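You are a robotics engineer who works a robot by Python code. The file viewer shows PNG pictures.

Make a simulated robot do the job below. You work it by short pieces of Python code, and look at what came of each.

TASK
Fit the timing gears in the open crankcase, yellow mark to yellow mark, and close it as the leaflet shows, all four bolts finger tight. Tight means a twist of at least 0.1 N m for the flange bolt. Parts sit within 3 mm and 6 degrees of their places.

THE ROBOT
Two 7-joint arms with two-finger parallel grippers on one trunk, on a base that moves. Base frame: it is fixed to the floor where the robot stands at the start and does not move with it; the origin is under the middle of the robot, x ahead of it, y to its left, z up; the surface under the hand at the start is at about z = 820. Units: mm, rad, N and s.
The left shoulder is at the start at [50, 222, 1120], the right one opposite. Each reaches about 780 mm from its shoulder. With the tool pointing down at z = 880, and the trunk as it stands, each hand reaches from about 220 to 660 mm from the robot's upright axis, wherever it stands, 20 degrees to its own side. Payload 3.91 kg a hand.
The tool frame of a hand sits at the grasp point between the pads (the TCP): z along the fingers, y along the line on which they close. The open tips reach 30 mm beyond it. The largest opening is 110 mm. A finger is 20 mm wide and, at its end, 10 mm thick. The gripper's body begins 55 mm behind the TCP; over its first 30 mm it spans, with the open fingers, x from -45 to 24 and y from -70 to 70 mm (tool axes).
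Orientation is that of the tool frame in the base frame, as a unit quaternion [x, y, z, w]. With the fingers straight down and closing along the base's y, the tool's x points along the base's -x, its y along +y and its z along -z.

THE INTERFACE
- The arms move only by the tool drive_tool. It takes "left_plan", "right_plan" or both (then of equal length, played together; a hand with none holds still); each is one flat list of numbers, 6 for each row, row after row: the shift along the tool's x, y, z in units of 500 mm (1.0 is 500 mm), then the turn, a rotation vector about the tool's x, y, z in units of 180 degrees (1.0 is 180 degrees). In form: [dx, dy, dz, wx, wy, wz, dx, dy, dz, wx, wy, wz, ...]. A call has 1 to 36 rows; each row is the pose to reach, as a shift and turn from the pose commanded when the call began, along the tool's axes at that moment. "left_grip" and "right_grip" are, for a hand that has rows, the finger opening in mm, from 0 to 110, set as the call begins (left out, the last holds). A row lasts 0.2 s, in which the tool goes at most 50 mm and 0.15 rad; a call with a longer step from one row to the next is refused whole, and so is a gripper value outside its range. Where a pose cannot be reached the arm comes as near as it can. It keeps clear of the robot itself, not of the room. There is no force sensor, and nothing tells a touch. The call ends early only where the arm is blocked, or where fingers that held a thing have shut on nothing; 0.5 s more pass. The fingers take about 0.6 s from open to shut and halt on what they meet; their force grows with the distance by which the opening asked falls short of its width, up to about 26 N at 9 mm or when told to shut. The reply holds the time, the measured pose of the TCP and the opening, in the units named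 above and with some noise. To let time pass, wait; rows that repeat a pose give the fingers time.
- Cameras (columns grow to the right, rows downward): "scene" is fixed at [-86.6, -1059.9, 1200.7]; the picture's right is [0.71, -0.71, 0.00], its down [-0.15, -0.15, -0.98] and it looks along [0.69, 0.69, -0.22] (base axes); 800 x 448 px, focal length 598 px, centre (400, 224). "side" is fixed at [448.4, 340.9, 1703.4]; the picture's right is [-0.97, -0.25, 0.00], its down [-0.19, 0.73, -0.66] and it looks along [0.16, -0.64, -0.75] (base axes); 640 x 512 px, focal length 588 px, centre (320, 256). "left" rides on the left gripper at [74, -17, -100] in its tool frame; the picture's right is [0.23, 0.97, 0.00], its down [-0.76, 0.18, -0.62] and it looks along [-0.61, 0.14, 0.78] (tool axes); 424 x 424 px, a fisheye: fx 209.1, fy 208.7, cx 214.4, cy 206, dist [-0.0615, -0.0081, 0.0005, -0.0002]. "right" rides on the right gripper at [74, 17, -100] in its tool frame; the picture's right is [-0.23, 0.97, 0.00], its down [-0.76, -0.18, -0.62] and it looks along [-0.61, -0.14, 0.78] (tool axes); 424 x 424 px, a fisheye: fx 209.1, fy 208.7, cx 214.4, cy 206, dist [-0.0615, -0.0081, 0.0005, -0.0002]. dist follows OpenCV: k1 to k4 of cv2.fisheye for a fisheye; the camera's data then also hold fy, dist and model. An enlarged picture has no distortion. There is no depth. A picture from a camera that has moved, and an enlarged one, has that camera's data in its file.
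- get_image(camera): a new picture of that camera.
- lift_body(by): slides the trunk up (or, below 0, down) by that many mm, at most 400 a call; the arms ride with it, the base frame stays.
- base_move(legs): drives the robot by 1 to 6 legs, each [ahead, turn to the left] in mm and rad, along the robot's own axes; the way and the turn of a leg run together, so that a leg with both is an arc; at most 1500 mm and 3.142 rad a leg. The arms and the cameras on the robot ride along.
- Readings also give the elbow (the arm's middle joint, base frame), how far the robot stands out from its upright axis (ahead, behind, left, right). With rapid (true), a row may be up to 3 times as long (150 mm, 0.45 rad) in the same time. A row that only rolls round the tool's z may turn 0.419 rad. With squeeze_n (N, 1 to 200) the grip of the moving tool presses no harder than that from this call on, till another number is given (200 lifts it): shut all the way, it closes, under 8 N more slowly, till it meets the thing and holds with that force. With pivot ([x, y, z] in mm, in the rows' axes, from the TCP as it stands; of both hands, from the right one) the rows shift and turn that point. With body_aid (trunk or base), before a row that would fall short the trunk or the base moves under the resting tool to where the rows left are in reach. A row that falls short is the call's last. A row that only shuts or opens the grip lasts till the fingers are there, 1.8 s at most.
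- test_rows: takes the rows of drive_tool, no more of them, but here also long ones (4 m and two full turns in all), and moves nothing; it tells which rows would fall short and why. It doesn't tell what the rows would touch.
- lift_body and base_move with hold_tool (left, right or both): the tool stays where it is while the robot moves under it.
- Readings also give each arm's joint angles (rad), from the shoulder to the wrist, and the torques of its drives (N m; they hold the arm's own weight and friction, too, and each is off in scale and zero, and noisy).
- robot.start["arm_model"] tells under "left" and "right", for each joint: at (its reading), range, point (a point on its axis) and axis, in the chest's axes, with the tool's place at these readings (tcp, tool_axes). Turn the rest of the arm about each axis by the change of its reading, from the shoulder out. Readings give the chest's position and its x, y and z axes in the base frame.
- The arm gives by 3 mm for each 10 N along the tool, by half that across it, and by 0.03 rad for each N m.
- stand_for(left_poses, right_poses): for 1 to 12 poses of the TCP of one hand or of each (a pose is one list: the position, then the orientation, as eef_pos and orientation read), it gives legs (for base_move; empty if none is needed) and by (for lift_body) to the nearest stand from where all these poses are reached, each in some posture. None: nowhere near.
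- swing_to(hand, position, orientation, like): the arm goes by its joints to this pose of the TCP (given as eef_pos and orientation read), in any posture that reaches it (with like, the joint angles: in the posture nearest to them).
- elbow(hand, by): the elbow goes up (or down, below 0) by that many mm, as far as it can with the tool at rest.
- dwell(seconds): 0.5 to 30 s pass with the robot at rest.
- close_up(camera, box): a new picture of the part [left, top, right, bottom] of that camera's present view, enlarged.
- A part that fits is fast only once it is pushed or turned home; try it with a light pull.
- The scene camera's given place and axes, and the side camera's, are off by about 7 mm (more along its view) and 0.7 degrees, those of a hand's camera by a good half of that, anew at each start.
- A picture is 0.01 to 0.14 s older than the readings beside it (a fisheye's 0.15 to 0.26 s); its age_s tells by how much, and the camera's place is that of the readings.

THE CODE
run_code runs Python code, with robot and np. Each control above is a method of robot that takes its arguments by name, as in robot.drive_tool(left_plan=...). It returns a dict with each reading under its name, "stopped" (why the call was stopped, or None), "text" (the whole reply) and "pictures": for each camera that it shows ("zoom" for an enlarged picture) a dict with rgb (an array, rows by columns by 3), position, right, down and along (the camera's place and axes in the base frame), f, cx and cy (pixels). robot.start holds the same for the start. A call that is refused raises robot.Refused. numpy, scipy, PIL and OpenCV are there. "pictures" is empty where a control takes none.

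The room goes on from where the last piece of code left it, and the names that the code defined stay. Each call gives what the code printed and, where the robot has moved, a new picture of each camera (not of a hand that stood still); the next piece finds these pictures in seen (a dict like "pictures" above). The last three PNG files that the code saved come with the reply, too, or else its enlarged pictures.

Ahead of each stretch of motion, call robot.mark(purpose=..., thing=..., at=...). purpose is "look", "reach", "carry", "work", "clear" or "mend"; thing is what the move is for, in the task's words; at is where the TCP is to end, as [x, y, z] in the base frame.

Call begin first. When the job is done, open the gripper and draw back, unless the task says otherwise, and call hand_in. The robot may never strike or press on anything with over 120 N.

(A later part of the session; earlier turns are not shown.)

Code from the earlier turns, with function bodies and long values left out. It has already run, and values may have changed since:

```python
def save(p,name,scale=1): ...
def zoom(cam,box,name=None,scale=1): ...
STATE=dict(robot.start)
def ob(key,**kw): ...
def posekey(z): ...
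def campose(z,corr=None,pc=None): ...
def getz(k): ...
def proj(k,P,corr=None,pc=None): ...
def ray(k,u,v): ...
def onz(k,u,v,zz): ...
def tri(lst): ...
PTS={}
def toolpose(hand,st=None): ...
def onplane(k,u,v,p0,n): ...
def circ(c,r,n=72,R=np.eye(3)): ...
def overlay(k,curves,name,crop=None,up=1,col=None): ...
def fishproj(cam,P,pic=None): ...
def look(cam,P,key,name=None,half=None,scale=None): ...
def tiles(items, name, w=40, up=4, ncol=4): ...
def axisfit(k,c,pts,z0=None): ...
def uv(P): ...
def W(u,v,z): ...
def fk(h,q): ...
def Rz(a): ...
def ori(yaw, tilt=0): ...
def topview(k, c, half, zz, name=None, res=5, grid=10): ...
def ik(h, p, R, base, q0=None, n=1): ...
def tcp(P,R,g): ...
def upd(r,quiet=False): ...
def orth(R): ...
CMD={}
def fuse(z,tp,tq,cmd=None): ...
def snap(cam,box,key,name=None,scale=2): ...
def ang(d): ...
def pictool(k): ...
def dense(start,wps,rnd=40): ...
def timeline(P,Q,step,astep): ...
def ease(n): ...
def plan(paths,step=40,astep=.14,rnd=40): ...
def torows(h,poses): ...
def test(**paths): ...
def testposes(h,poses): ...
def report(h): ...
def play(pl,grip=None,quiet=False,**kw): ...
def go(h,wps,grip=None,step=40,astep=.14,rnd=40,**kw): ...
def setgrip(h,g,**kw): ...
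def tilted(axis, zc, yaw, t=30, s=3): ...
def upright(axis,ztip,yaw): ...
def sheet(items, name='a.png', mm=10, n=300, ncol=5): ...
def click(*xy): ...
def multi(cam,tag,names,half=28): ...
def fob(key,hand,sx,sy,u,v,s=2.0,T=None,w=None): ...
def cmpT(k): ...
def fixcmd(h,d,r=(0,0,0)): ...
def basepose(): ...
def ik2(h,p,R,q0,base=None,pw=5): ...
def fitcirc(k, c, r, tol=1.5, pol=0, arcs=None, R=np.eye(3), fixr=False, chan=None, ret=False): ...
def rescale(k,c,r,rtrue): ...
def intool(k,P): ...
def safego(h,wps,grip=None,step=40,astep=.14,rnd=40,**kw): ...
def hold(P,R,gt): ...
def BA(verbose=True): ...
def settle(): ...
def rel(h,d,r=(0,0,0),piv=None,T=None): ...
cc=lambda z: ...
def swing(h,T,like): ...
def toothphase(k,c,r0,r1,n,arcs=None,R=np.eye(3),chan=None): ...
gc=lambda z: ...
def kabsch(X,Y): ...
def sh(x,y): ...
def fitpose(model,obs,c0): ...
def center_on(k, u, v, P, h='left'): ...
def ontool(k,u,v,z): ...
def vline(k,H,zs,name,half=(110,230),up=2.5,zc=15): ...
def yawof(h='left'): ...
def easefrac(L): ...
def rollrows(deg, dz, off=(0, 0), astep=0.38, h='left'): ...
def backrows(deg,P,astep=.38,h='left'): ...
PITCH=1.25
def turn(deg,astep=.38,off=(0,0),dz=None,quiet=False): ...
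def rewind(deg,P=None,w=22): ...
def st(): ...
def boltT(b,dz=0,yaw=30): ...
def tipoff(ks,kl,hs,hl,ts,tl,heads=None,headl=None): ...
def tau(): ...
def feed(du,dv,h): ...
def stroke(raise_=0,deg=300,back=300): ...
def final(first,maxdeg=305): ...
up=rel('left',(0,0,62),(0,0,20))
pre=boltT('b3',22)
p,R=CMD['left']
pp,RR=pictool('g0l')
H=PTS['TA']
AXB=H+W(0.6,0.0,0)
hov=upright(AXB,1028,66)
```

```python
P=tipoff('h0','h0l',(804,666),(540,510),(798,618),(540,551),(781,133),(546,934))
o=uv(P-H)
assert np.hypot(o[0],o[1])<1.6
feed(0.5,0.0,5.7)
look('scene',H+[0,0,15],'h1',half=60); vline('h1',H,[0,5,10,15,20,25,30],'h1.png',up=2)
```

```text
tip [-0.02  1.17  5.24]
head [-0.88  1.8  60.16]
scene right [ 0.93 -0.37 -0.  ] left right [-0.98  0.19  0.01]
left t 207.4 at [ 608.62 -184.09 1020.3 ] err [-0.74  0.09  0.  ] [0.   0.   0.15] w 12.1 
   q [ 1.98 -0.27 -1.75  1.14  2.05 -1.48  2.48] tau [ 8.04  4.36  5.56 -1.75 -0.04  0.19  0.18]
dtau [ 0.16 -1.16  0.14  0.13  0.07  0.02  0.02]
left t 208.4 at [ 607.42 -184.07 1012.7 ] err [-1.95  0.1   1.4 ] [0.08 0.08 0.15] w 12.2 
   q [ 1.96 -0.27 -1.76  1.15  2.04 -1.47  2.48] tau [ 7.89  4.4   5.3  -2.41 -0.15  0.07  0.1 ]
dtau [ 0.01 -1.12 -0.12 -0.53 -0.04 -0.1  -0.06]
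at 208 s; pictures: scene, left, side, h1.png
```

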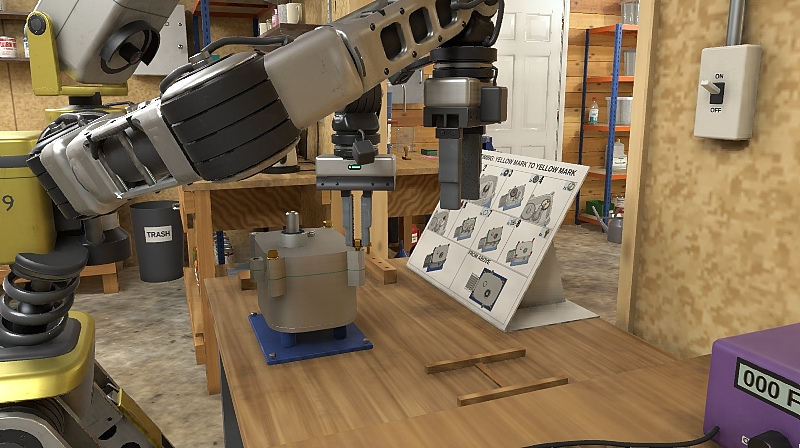

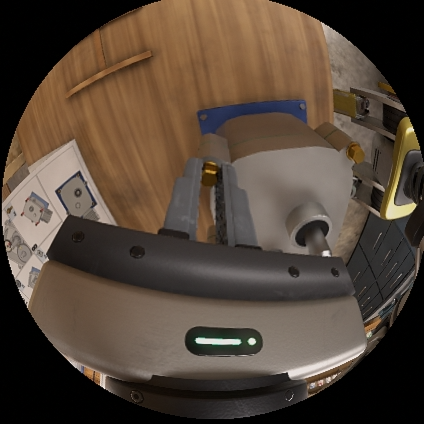

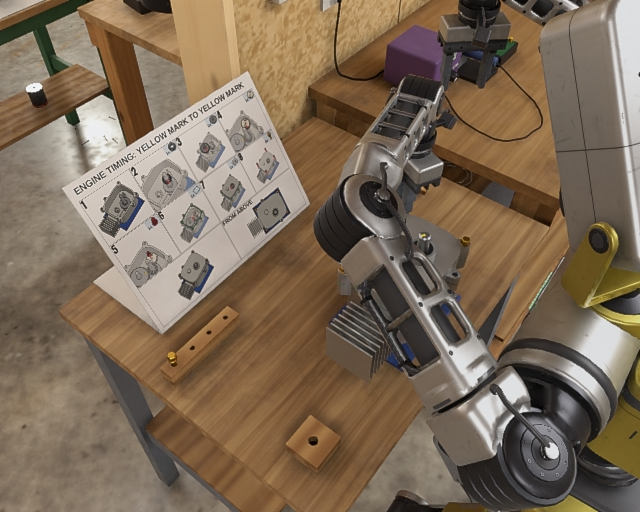

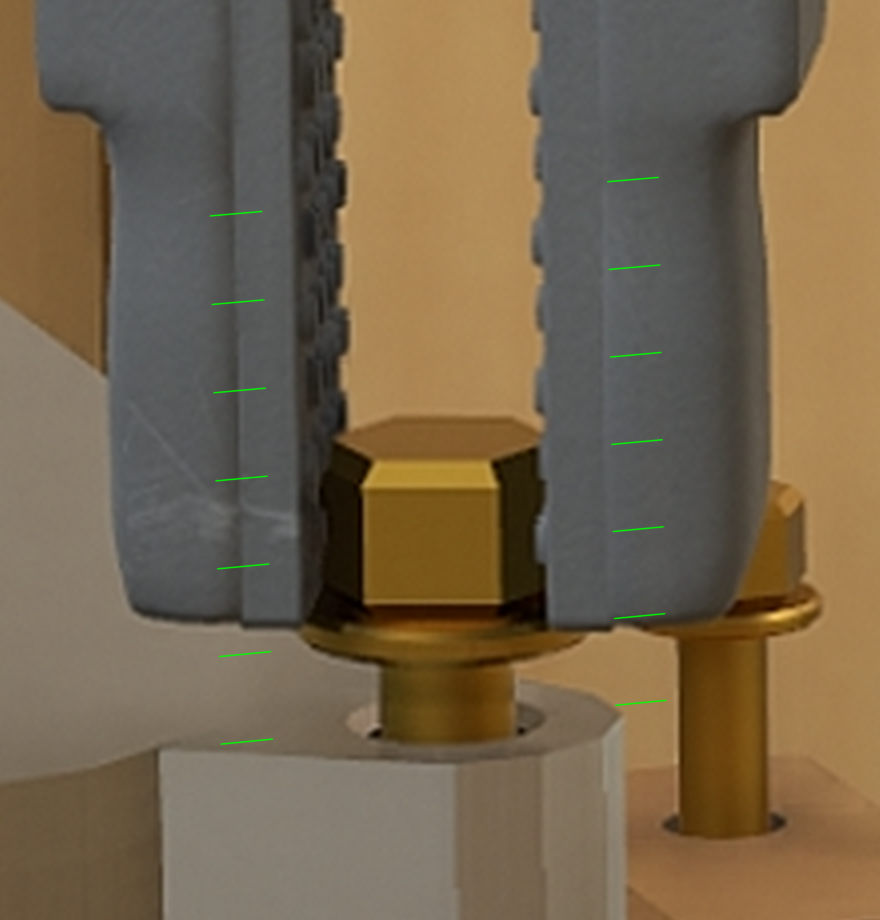

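```python
robot.mark(purpose="work",thing="flange bolt",at=[float(x) for x in CMD['left'][0]-[0,0,5]])
def first_stroke(deg=310,push=.6):
    s=easefrac(np.radians(deg)/.36)
    rows=[rel('left',(0,0,-push*min(1,(i+1)/2)-deg/360*PITCH*f),(0,0,-deg*f)) for i,f in enumerate(s)]
    t=robot.test_rows(left_plan=torows('left',rows))['text']
    if 'every row' not in t: raise RuntimeError(t)
    play({'left':rows})
first_stroke()
look('scene',H+[0,0,15],'h2',half=60); vline('h2',H,[0,5,10,15,20,25,30],'h2.png',up=2)
```

```text
left t 212.2 at [ 608.2  -184.61 1010.5 ] err [-1.17 -0.43  0.88] [-0.12 -0.32 -0.03] w 12.1 
   q [ 1.74 -0.26 -1.48  1.16  1.69 -1.68 -2.86] tau [ 7.45  1.61  5.35 -0.9  -0.03 -0.06  0.05]
at 212 s; pictures: scene, left, side, h2.png
```

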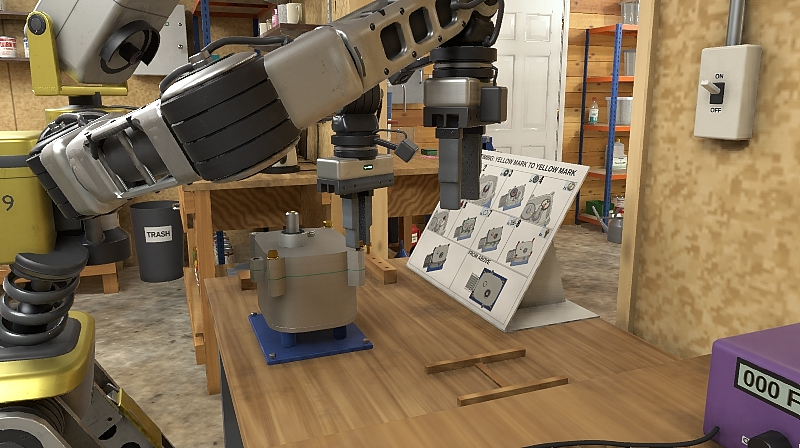

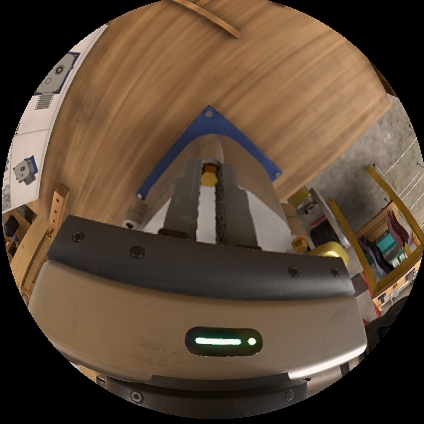

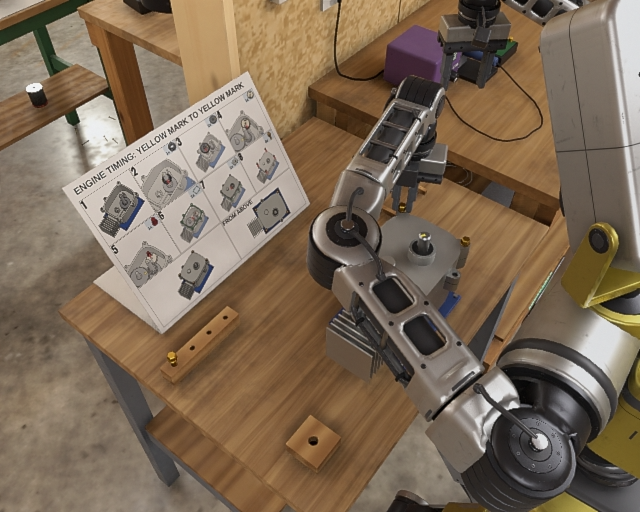

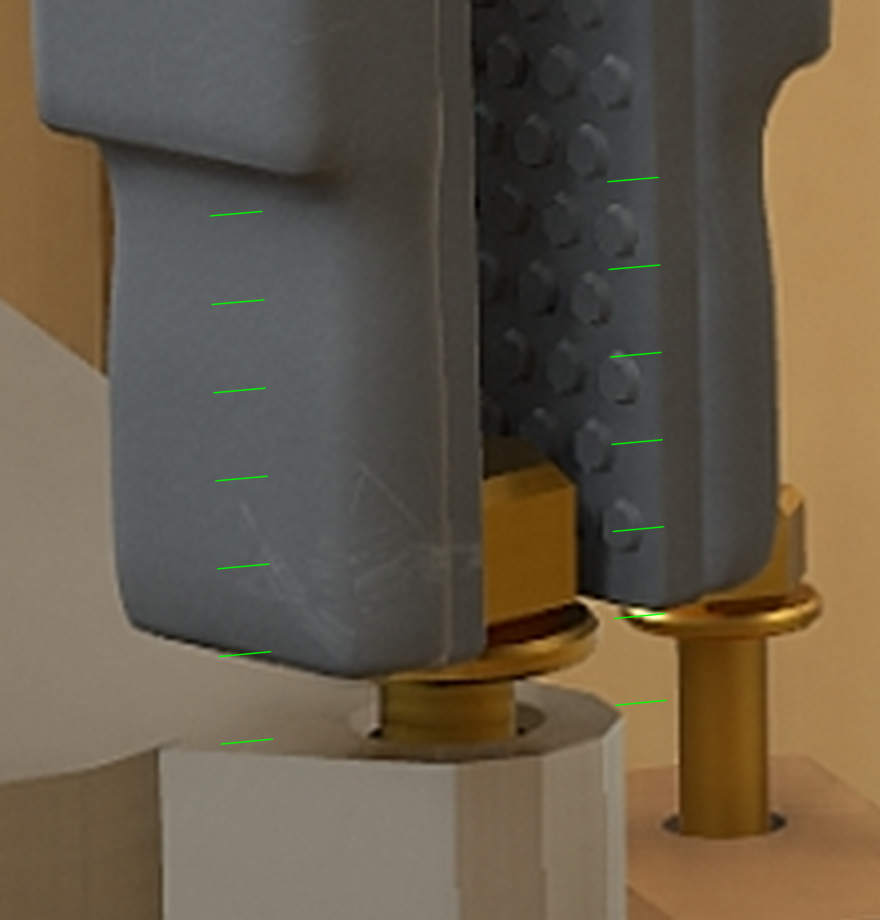

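```python
stroke(2.2); stroke(); stroke()
look('scene',H+[0,0,15],'h3',half=60); vline('h3',H,[0,5,10,15,20,25,30],'h3.png',up=2)
final(248,maxdeg=295)
look('scene',H+[0,0,15],'h4',half=60); vline('h4',H,[0,5,10,15,20,25,30],'h4.png',up=2)
look('left',H+[0,0,15],'h4l',name='h4l.png',half=45)
```

```text
left t 216.2 at [ 607.85 -182.57 1011.9 ] err [-1.51  1.6   0.08] [-0.03 -0.32  0.22] w 21.7 
   q [ 1.96 -0.27 -1.76  1.16  2.03 -1.47  2.32] tau [ 8.32  4.33  5.44 -2.07 -0.14  0.14  0.16]
left t 216.7 at [ 607.45 -182.42 1012.  ] err [-1.91  1.76  0.18] [-0.03 -0.32  0.22] w 11.8 
   q [ 1.96 -0.27 -1.76  1.16  2.03 -1.47  2.32] tau [ 7.87  4.63  5.83 -2.39 -0.26  0.43  0.05]
left t 220.3 at [ 608.42 -184.62 1010.2 ] err [-0.95 -0.44 -0.58] [ 0.18 -0.19 -0.19] w 11.8 
   q [ 1.72 -0.26 -1.46  1.15  1.67 -1.7  -2.86] tau [ 7.67  2.07  6.32  0.05  0.41 -0.28  0.06]
left t 224.2 at [ 607.96 -183.07 1011.9 ] err [-1.41  1.11  1.12] [ 0.06 -0.25  0.11] w 21.8 
   q [ 1.95 -0.27 -1.75  1.16  2.01 -1.48  2.32] tau [ 8.23  5.1   5.41 -1.39  0.03  0.08  0.13]
left t 224.8 at [ 607.96 -183.07 1011.9 ] err [-1.41  1.11  1.12] [ 0.06 -0.25  0.11] w 12.0 
   q [ 1.95 -0.27 -1.74  1.16  2.01 -1.48  2.32] tau [ 7.99  4.63  5.59 -1.86  0.07  0.01  0.05]
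left t 228.4 at [ 608.68 -182.97 1010.4 ] err [-0.68  1.2   0.66] [-0.08 -0.22  0.13] w 12.0 
   q [ 1.72 -0.26 -1.46  1.16  1.67 -1.69 -2.86] tau [ 8.01  1.95  6.12 -0.61 -0.14 -0.02  0.11]
left t 232.4 at [ 608.19 -182.86 1010.1 ] err [-1.17  1.32  0.36] [ 0.31 -0.19  0.11] w 22.0 
   q [ 1.94 -0.27 -1.74  1.16  2.   -1.48  2.32] tau [ 8.14  4.69  5.62 -1.53 -0.07  0.16  0.06]
left t 233.0 at [ 608.76 -183.16 1010.1 ] err [-0.6   1.02  0.36] [ 0.06 -0.25  0.11] w 12.1 
   q [ 1.94 -0.27 -1.74  1.16  2.   -1.48  2.32] tau [ 7.68  3.89  5.44 -1.8   0.18 -0.39  0.05]
left t 236.6 at [ 608.56 -182.7  1008.2 ] err [-0.8   1.48 -0.5 ] [-0.16 -0.43 -0.19] w 12.1 
   q [ 1.73 -0.25 -1.48  1.16  1.69 -1.67 -2.86] tau [ 8.55  2.81  6.08 -0.34 -0.04  0.03  0.08]
left t 240.6 at [ 608.5  -183.05 1008.2 ] err [-0.87  1.12 -0.5 ] [-0.01 -0.16  0.33] w 21.8 
   q [ 1.93 -0.26 -1.73  1.16  1.98 -1.49  2.33] tau [ 8.27  3.82  5.51 -2.31  0.03 -0.07  0.06]
left t 241.1 at [ 608.65 -182.66 1007.9 ] err [-0.71  1.52 -0.8 ] [-0.1  -0.23 -0.03] w 12.1 
   q [ 1.93 -0.26 -1.73  1.16  1.98 -1.49  2.33] tau [ 8.19  4.06  5.43 -2.13 -0.07  0.1   0.17]
left t 244.3 at [ 606.73 -182.52 1007.1 ] err [-2.63  1.66 -0.74] [-0.08 -0.35  0.42] w 12.2 
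   q [ 1.74 -0.25 -1.49  1.17  1.7  -1.67 -1.94] tau [ 7.95  1.76  6.28 -0.64 -0.17 -0.08 -0.13]
258 (12.4, -0.22, -2.115)
at 245 s; pictures: scene, left, side, h3.png, h4.png, h4l.png
```

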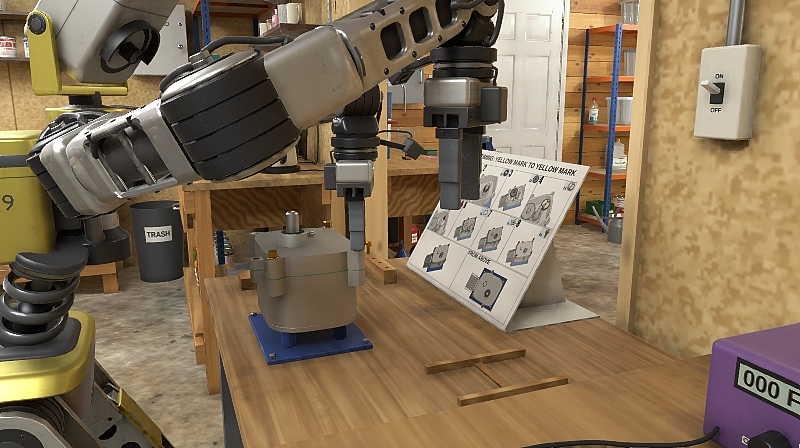

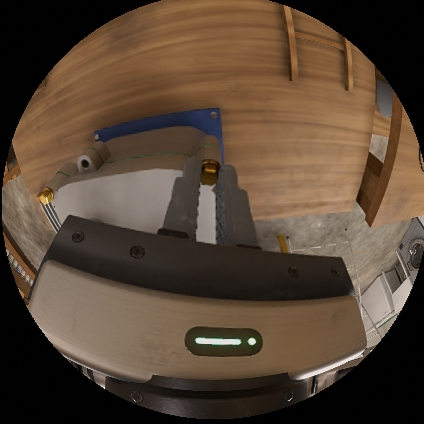

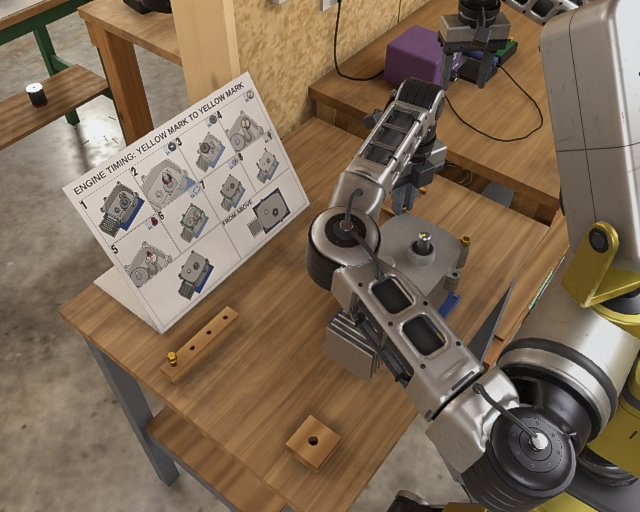

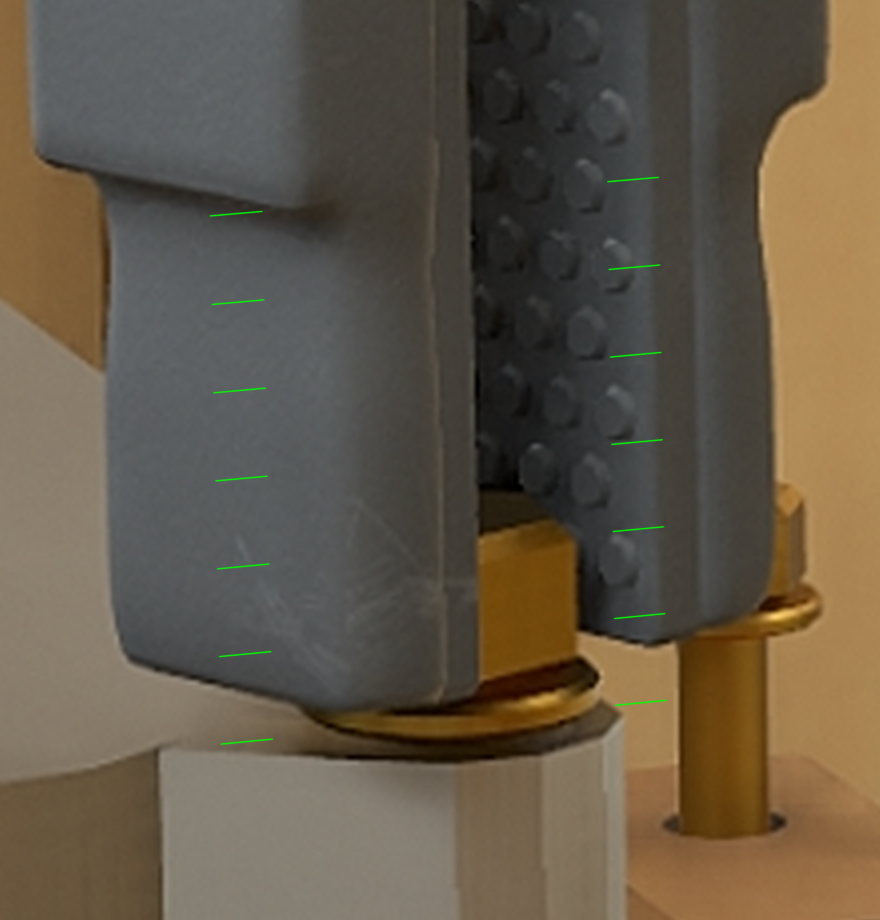

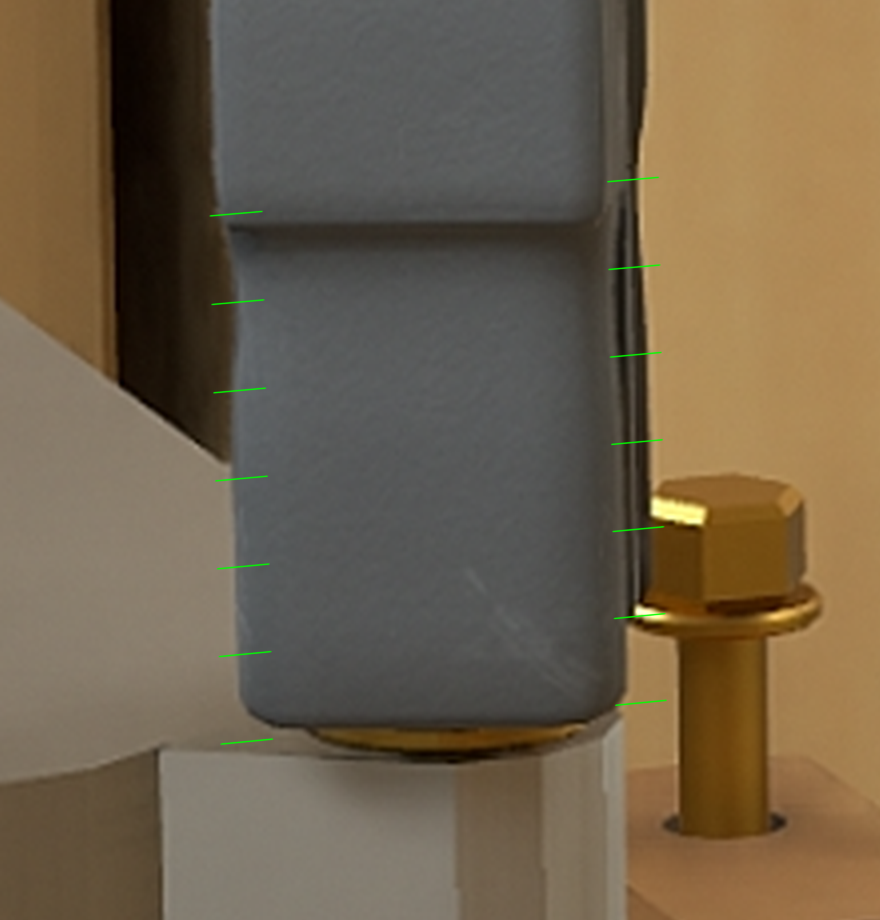

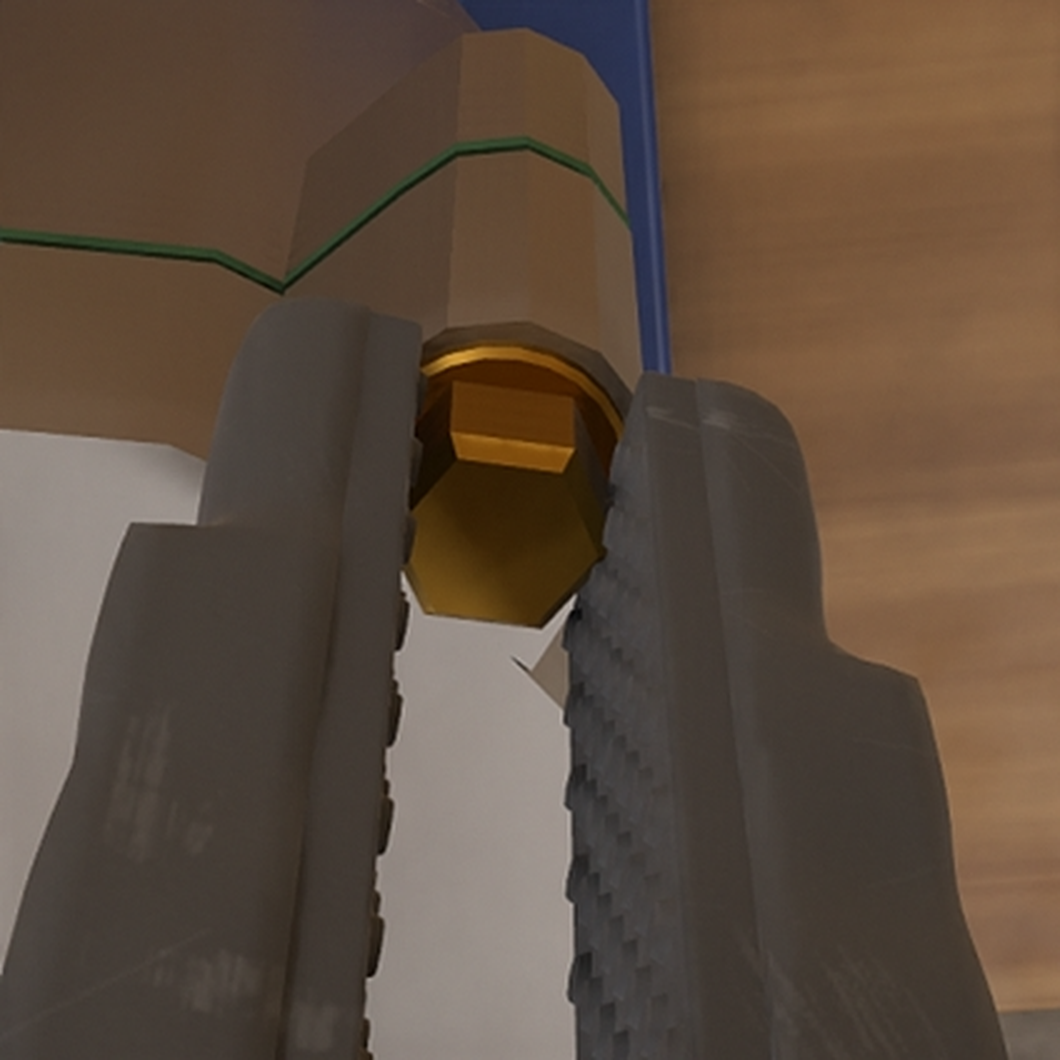

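```python
up=rel('left',(0,0,32),(0,0,14))
robot.mark(purpose="clear",thing="flange bolt",at=[float(x) for x in up[0]])
setgrip('left',24)
pre=boltT('b4',22)
robot.mark(purpose="reach",thing="flange bolt",at=[float(x) for x in boltT('b4',1.0)[0]])
safego('left',[up,(W(655,-30,1042),ori(-110)),(W(705,115,1015),ori(-35)),(W(754,222,965),ori(20)),pre],step=38,astep=.145,rnd=18)
look('scene',PTS['b4']+[0,0,10],'i0',name='i0.png',half=50)
look('left',PTS['b4']+[0,0,5],'i0l',name='i0l.png',half=45)
p,R=CMD['left']
for sx,sy in ((10,12.3),(-10,12.3),(10,-12.3)):
    print(sx,sy,proj('i0',p+R@np.array([sx,sy,30.])))
pp,RR=pictool('i0l'); print(proj('i0l',pp+RR@np.array([0,0,43.8])))
```

```text
left t 245.3 at [ 606.73 -182.52 1007.1 ] err [-2.63  1.66 -0.7 ] [-0.11 -0.35  0.31] w 24.5 
   q [ 1.73 -0.25 -1.48  1.17  1.68 -1.68 -2.12] tau [ 8.62  2.15  6.59 -0.65 -0.09  0.11  0.08]
left t 251.7 at [763.44 239.46 921.3 ] err [-1.69  1.99 -1.08] [ 0.05 -0.1   0.12] w 24.5 
   q [ 1.67  0.66 -1.78  1.19  1.7  -1.46  1.01] tau [ 9.76  1.05  6.42 -0.66 -0.06  0.15  0.04]
10 12.3 [686.06 422.03]
-10 12.3 [780.37 397.02]
10 -12.3 [817.72 446.38]
[589.03 573.2 ]
at 252 s; pictures: scene, left, side, i0.png, i0l.png
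```

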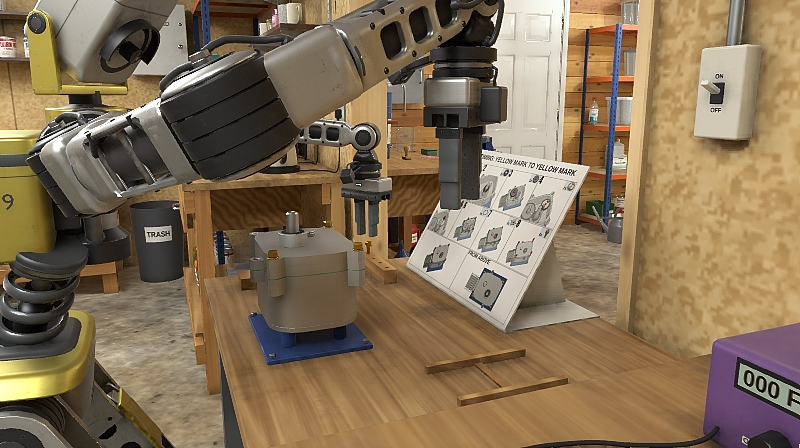

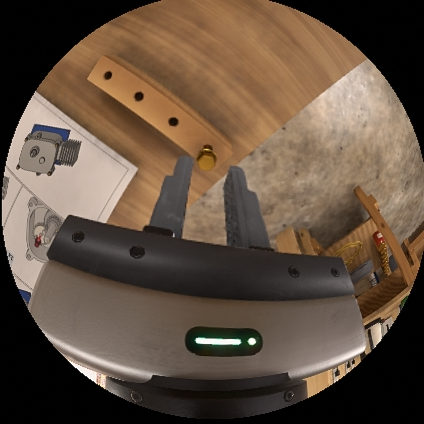

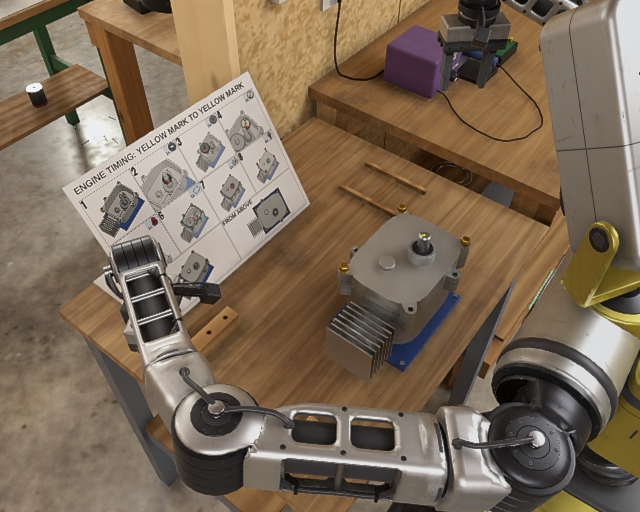

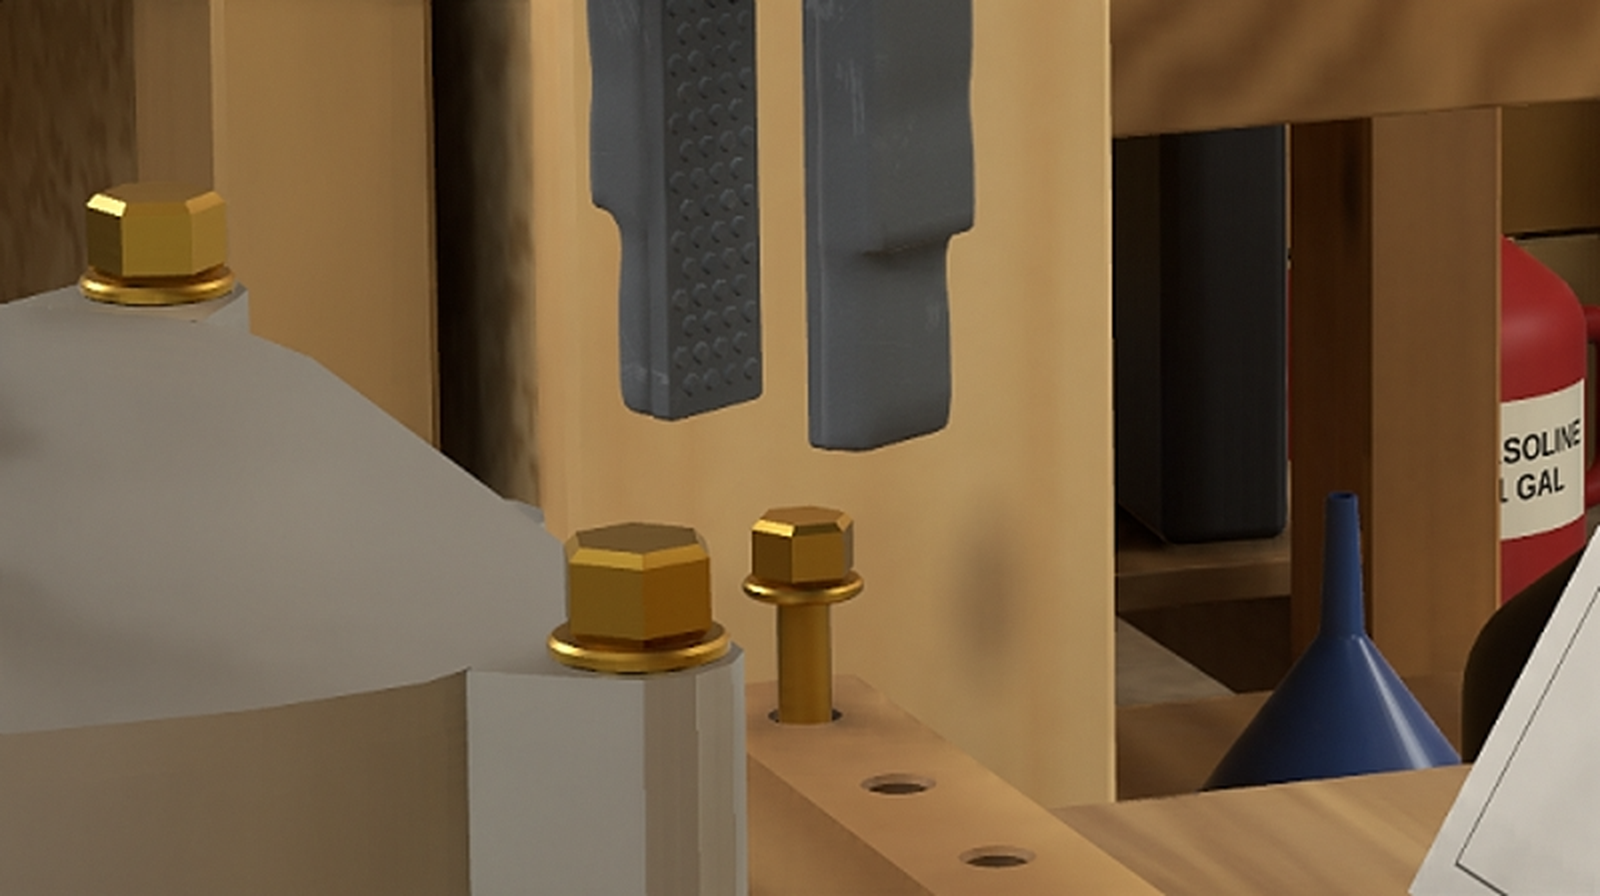

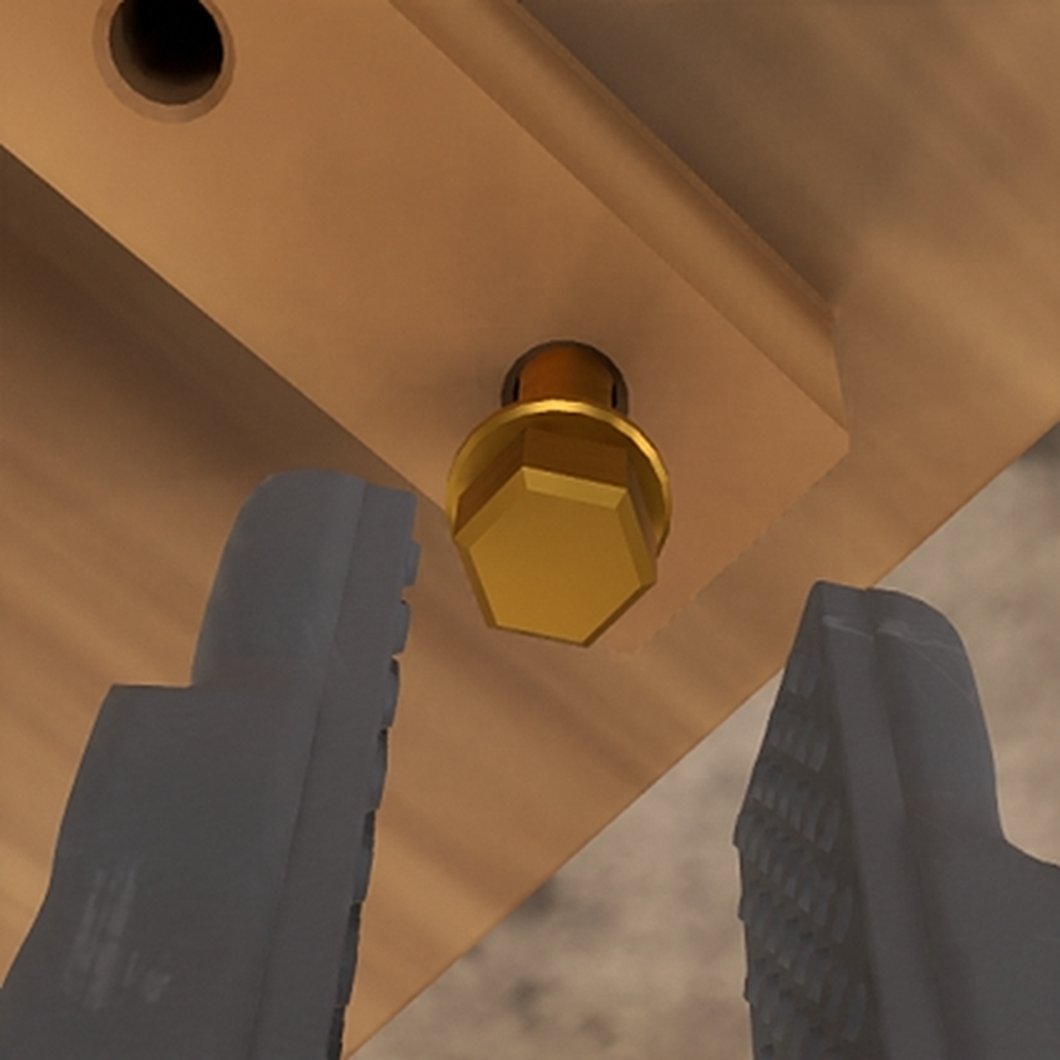

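```python
print(ontool('i0l',556,568,44))
safego('left',[rel('left',(1.2,-1.4,0),T=boltT('b4',0.9))],step=12)
setgrip('left',0)
look('scene',PTS['b4']+[0,0,0],'i1',name='i1.png',half=50)
assert 11.2<STATE['left_gripper_width']<12.7
H=PTS['TC']; AXB=H+W(1.1,-0.5,0)
hov=upright(AXB,1028,60)
robot.mark(purpose="carry",thing="flange bolt",at=[float(x) for x in upright(AXB,982,60)[0]])
safego('left',[rel('left',(0,0,60)),(W(670,160,1068),ori(42)),(W(520,20,1082),ori(56)),rel('left',(3,3,14),T=hov),hov],step=36,rnd=18)
look('scene',H+[0,0,25],'j0',name='j0.png',half=60)
look('side',H+[0,0,15],'j0s',name='j0s.png',half=55)
look('left',H+[0,0,15],'j0l',name='j0l.png',half=40)
```

```text
[-0.24 -2.35 44.  ]
left t 252.5 at [765.78 236.12 901.8 ] err [-0.55  0.05  0.52] [-0.05 -0.15 -0.11] w 24.5 
   q [ 1.63  0.64 -1.78  1.17  1.68 -1.42  1.01] tau [10.48  0.45  5.81 -0.84 -0.08  0.16  0.09]
left t 253.1 at [765.82 236.02 901.9 ] err [-0.51 -0.04  0.62] [-0.05 -0.15 -0.11] w 11.9 
   q [ 1.63  0.64 -1.78  1.17  1.68 -1.42  1.01] tau [ 9.86  0.64  6.   -0.8   0.01  0.11  0.07]
left t 256.8 at [ 483.24  -12.41 1057.4 ] err [-0.63  0.79 -0.6 ] [-0.02 -0.32 -0.19] w 11.9 
   q [ 2.13  0.36 -1.6   2.12  2.1  -1.45  2.73] tau [ 5.67  1.82  5.25 -2.27 -0.04  0.22  0.14]
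at 257 s; pictures: scene, left, side, j0.png, j0s.png, j0l.png
```

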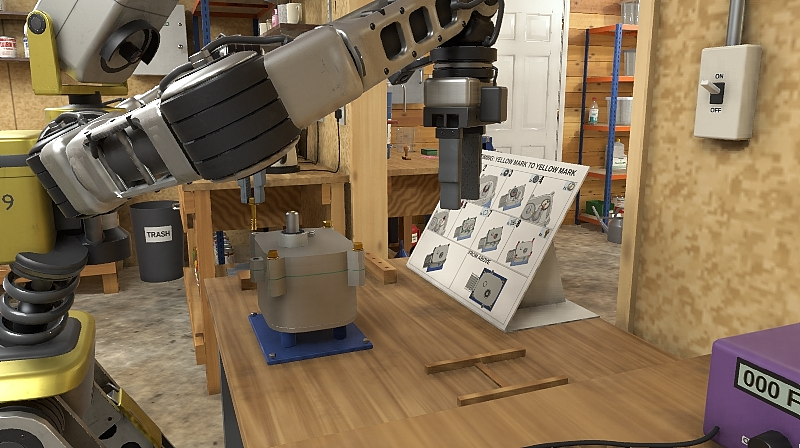

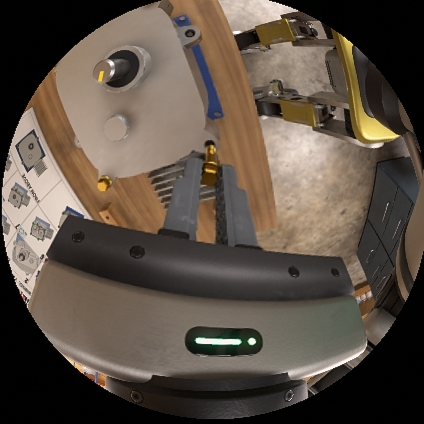

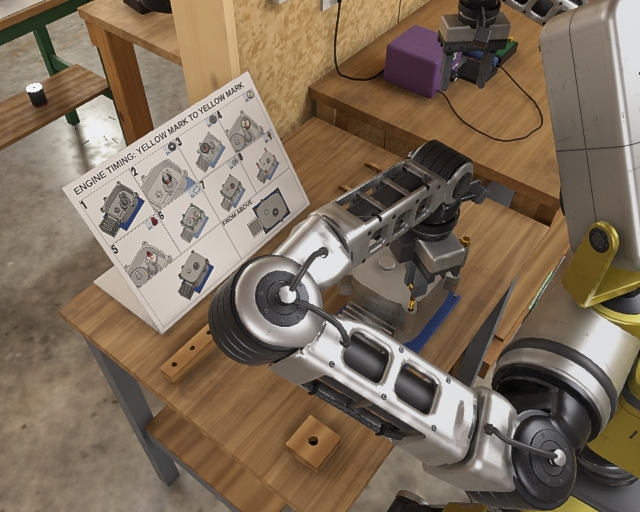

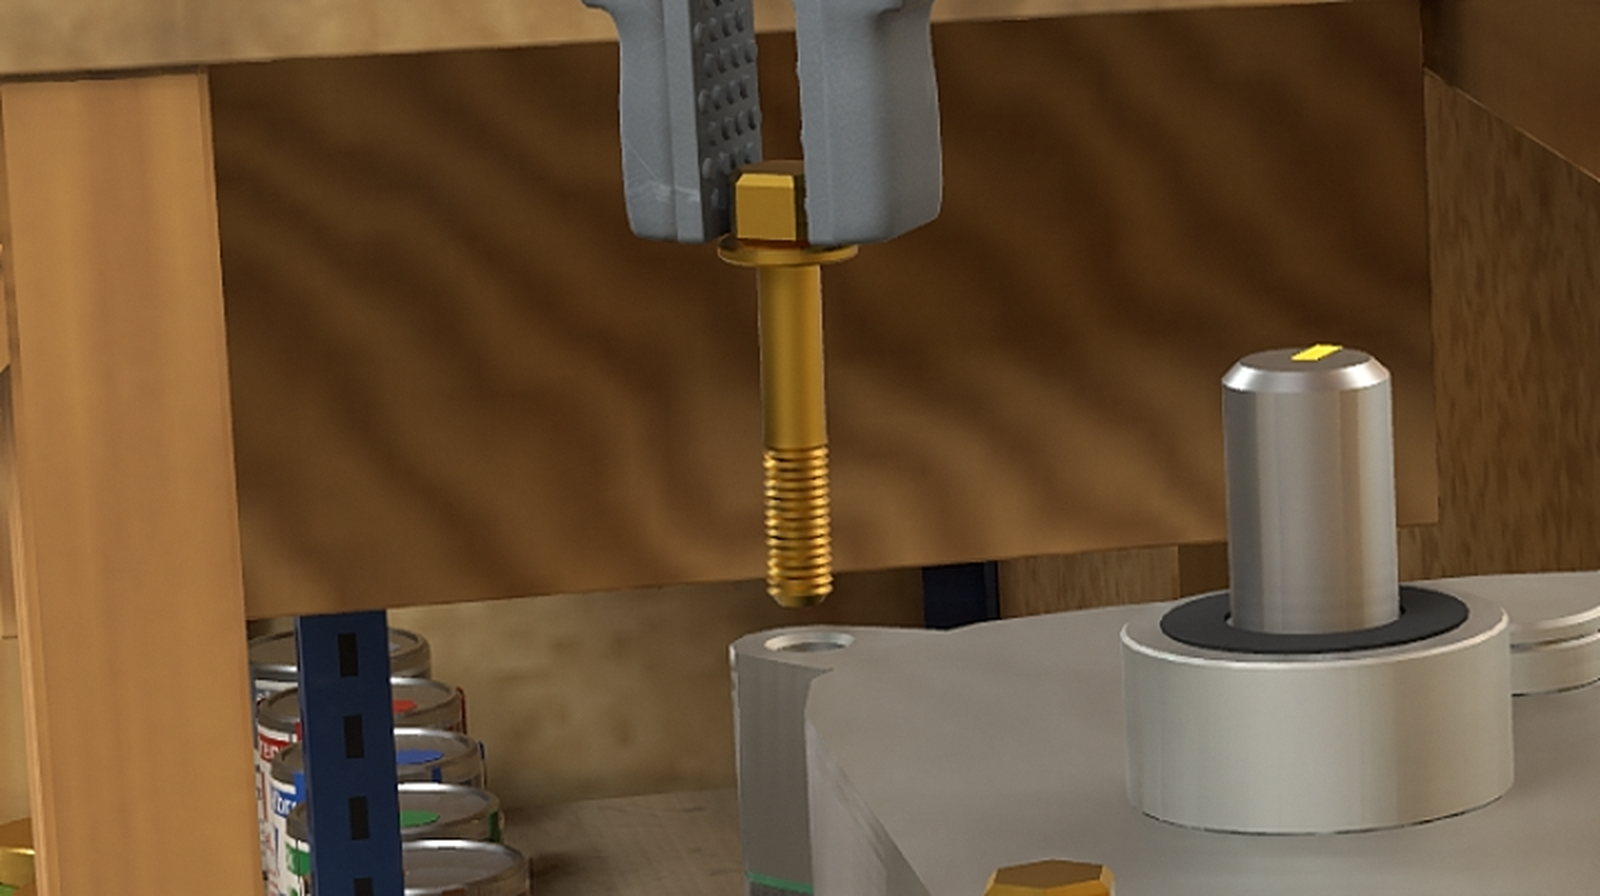

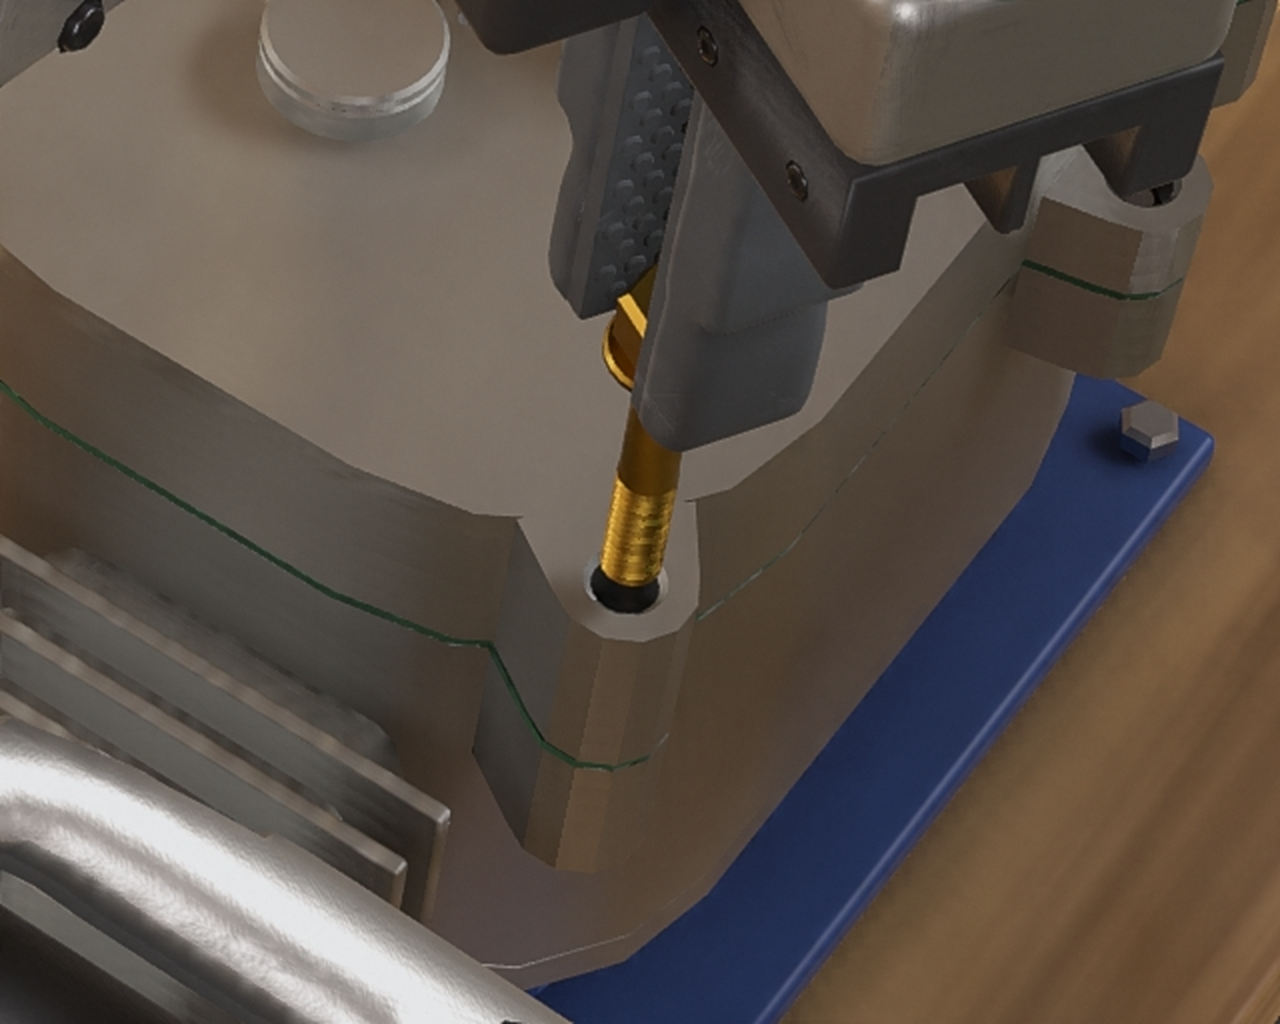

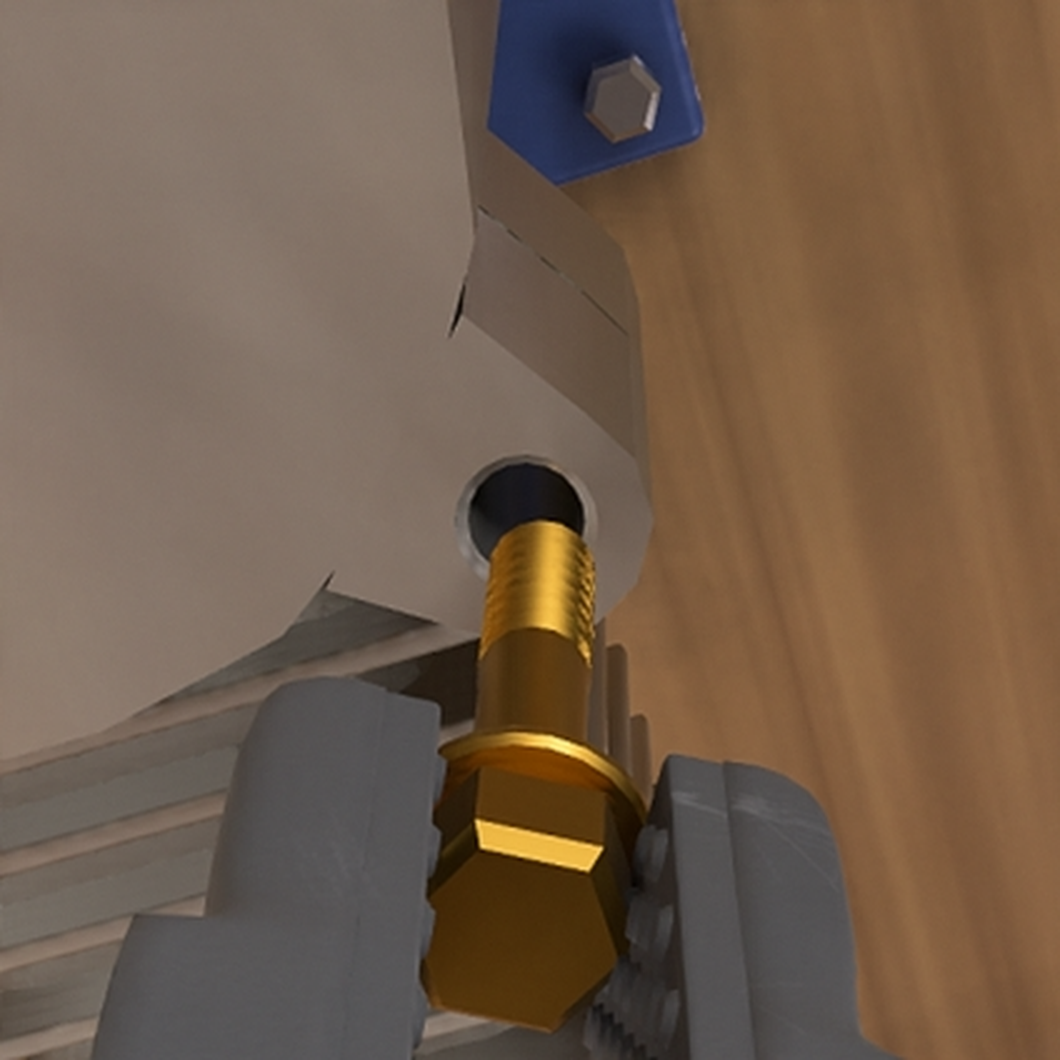

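```python
P=tipoff('j0','j0l',(809,641),(527,520),(800,601),(543,566),(784,168),(521,941))
ds=proj('j0',H)-np.array((809,641)); dd=proj('j0s',H)-np.array((626,580))
P2=tri([('j0',*(np.array((800,601))+ds)),('j0s',*(np.array((630,562))+dd))]); print(uv(P2-H))
print(ontool('j0l',521,941,22.5), ontool('j0l',543,566,77.5))
```

```text
tip [-0.64  2.03  4.76]
head [ 0.16  1.75 59.75]
scene right [ 0.93 -0.37 -0.  ] left right [-0.96  0.29  0.  ]
[-0.55  0.81  5.09]
[-0.23  0.28 22.5 ] [-0.27  1.4  77.5 ]
at 257 s; pictures: none, as the robot has not moved
```

```python
feed(0.3,-0.5,5.1)
look('scene',H+[0,0,15],'j1',half=60); vline('j1',H,[0,5,10,15,20,25,30],'j1.png',up=2)
```

```text
left t 258.7 at [ 484.31  -11.61 1019.4 ] err [ 0.14  2.09 -1.5 ] [-0.02 -0.32 -0.19] w 11.9 
   q [ 2.09  0.35 -1.68  2.17  2.01 -1.37  2.77] tau [ 6.09  2.1   5.73 -1.85 -0.02  0.21  0.17]
dtau [ 0.42  0.28  0.48  0.42  0.02 -0.01  0.03]
left t 259.7 at [ 482.8   -12.39 1012.1 ] err [-1.38  1.32  0.2 ] [-0.1  -0.4  -0.19] w 11.8 
   q [ 2.07  0.34 -1.69  2.17  1.99 -1.36  2.77] tau [ 5.57  2.08  4.78 -1.67 -0.17  0.39  0.15]
dtau [-0.1   0.26 -0.47  0.6  -0.13  0.17  0.01]
at 260 s; pictures: scene, left, side, j1.png
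```

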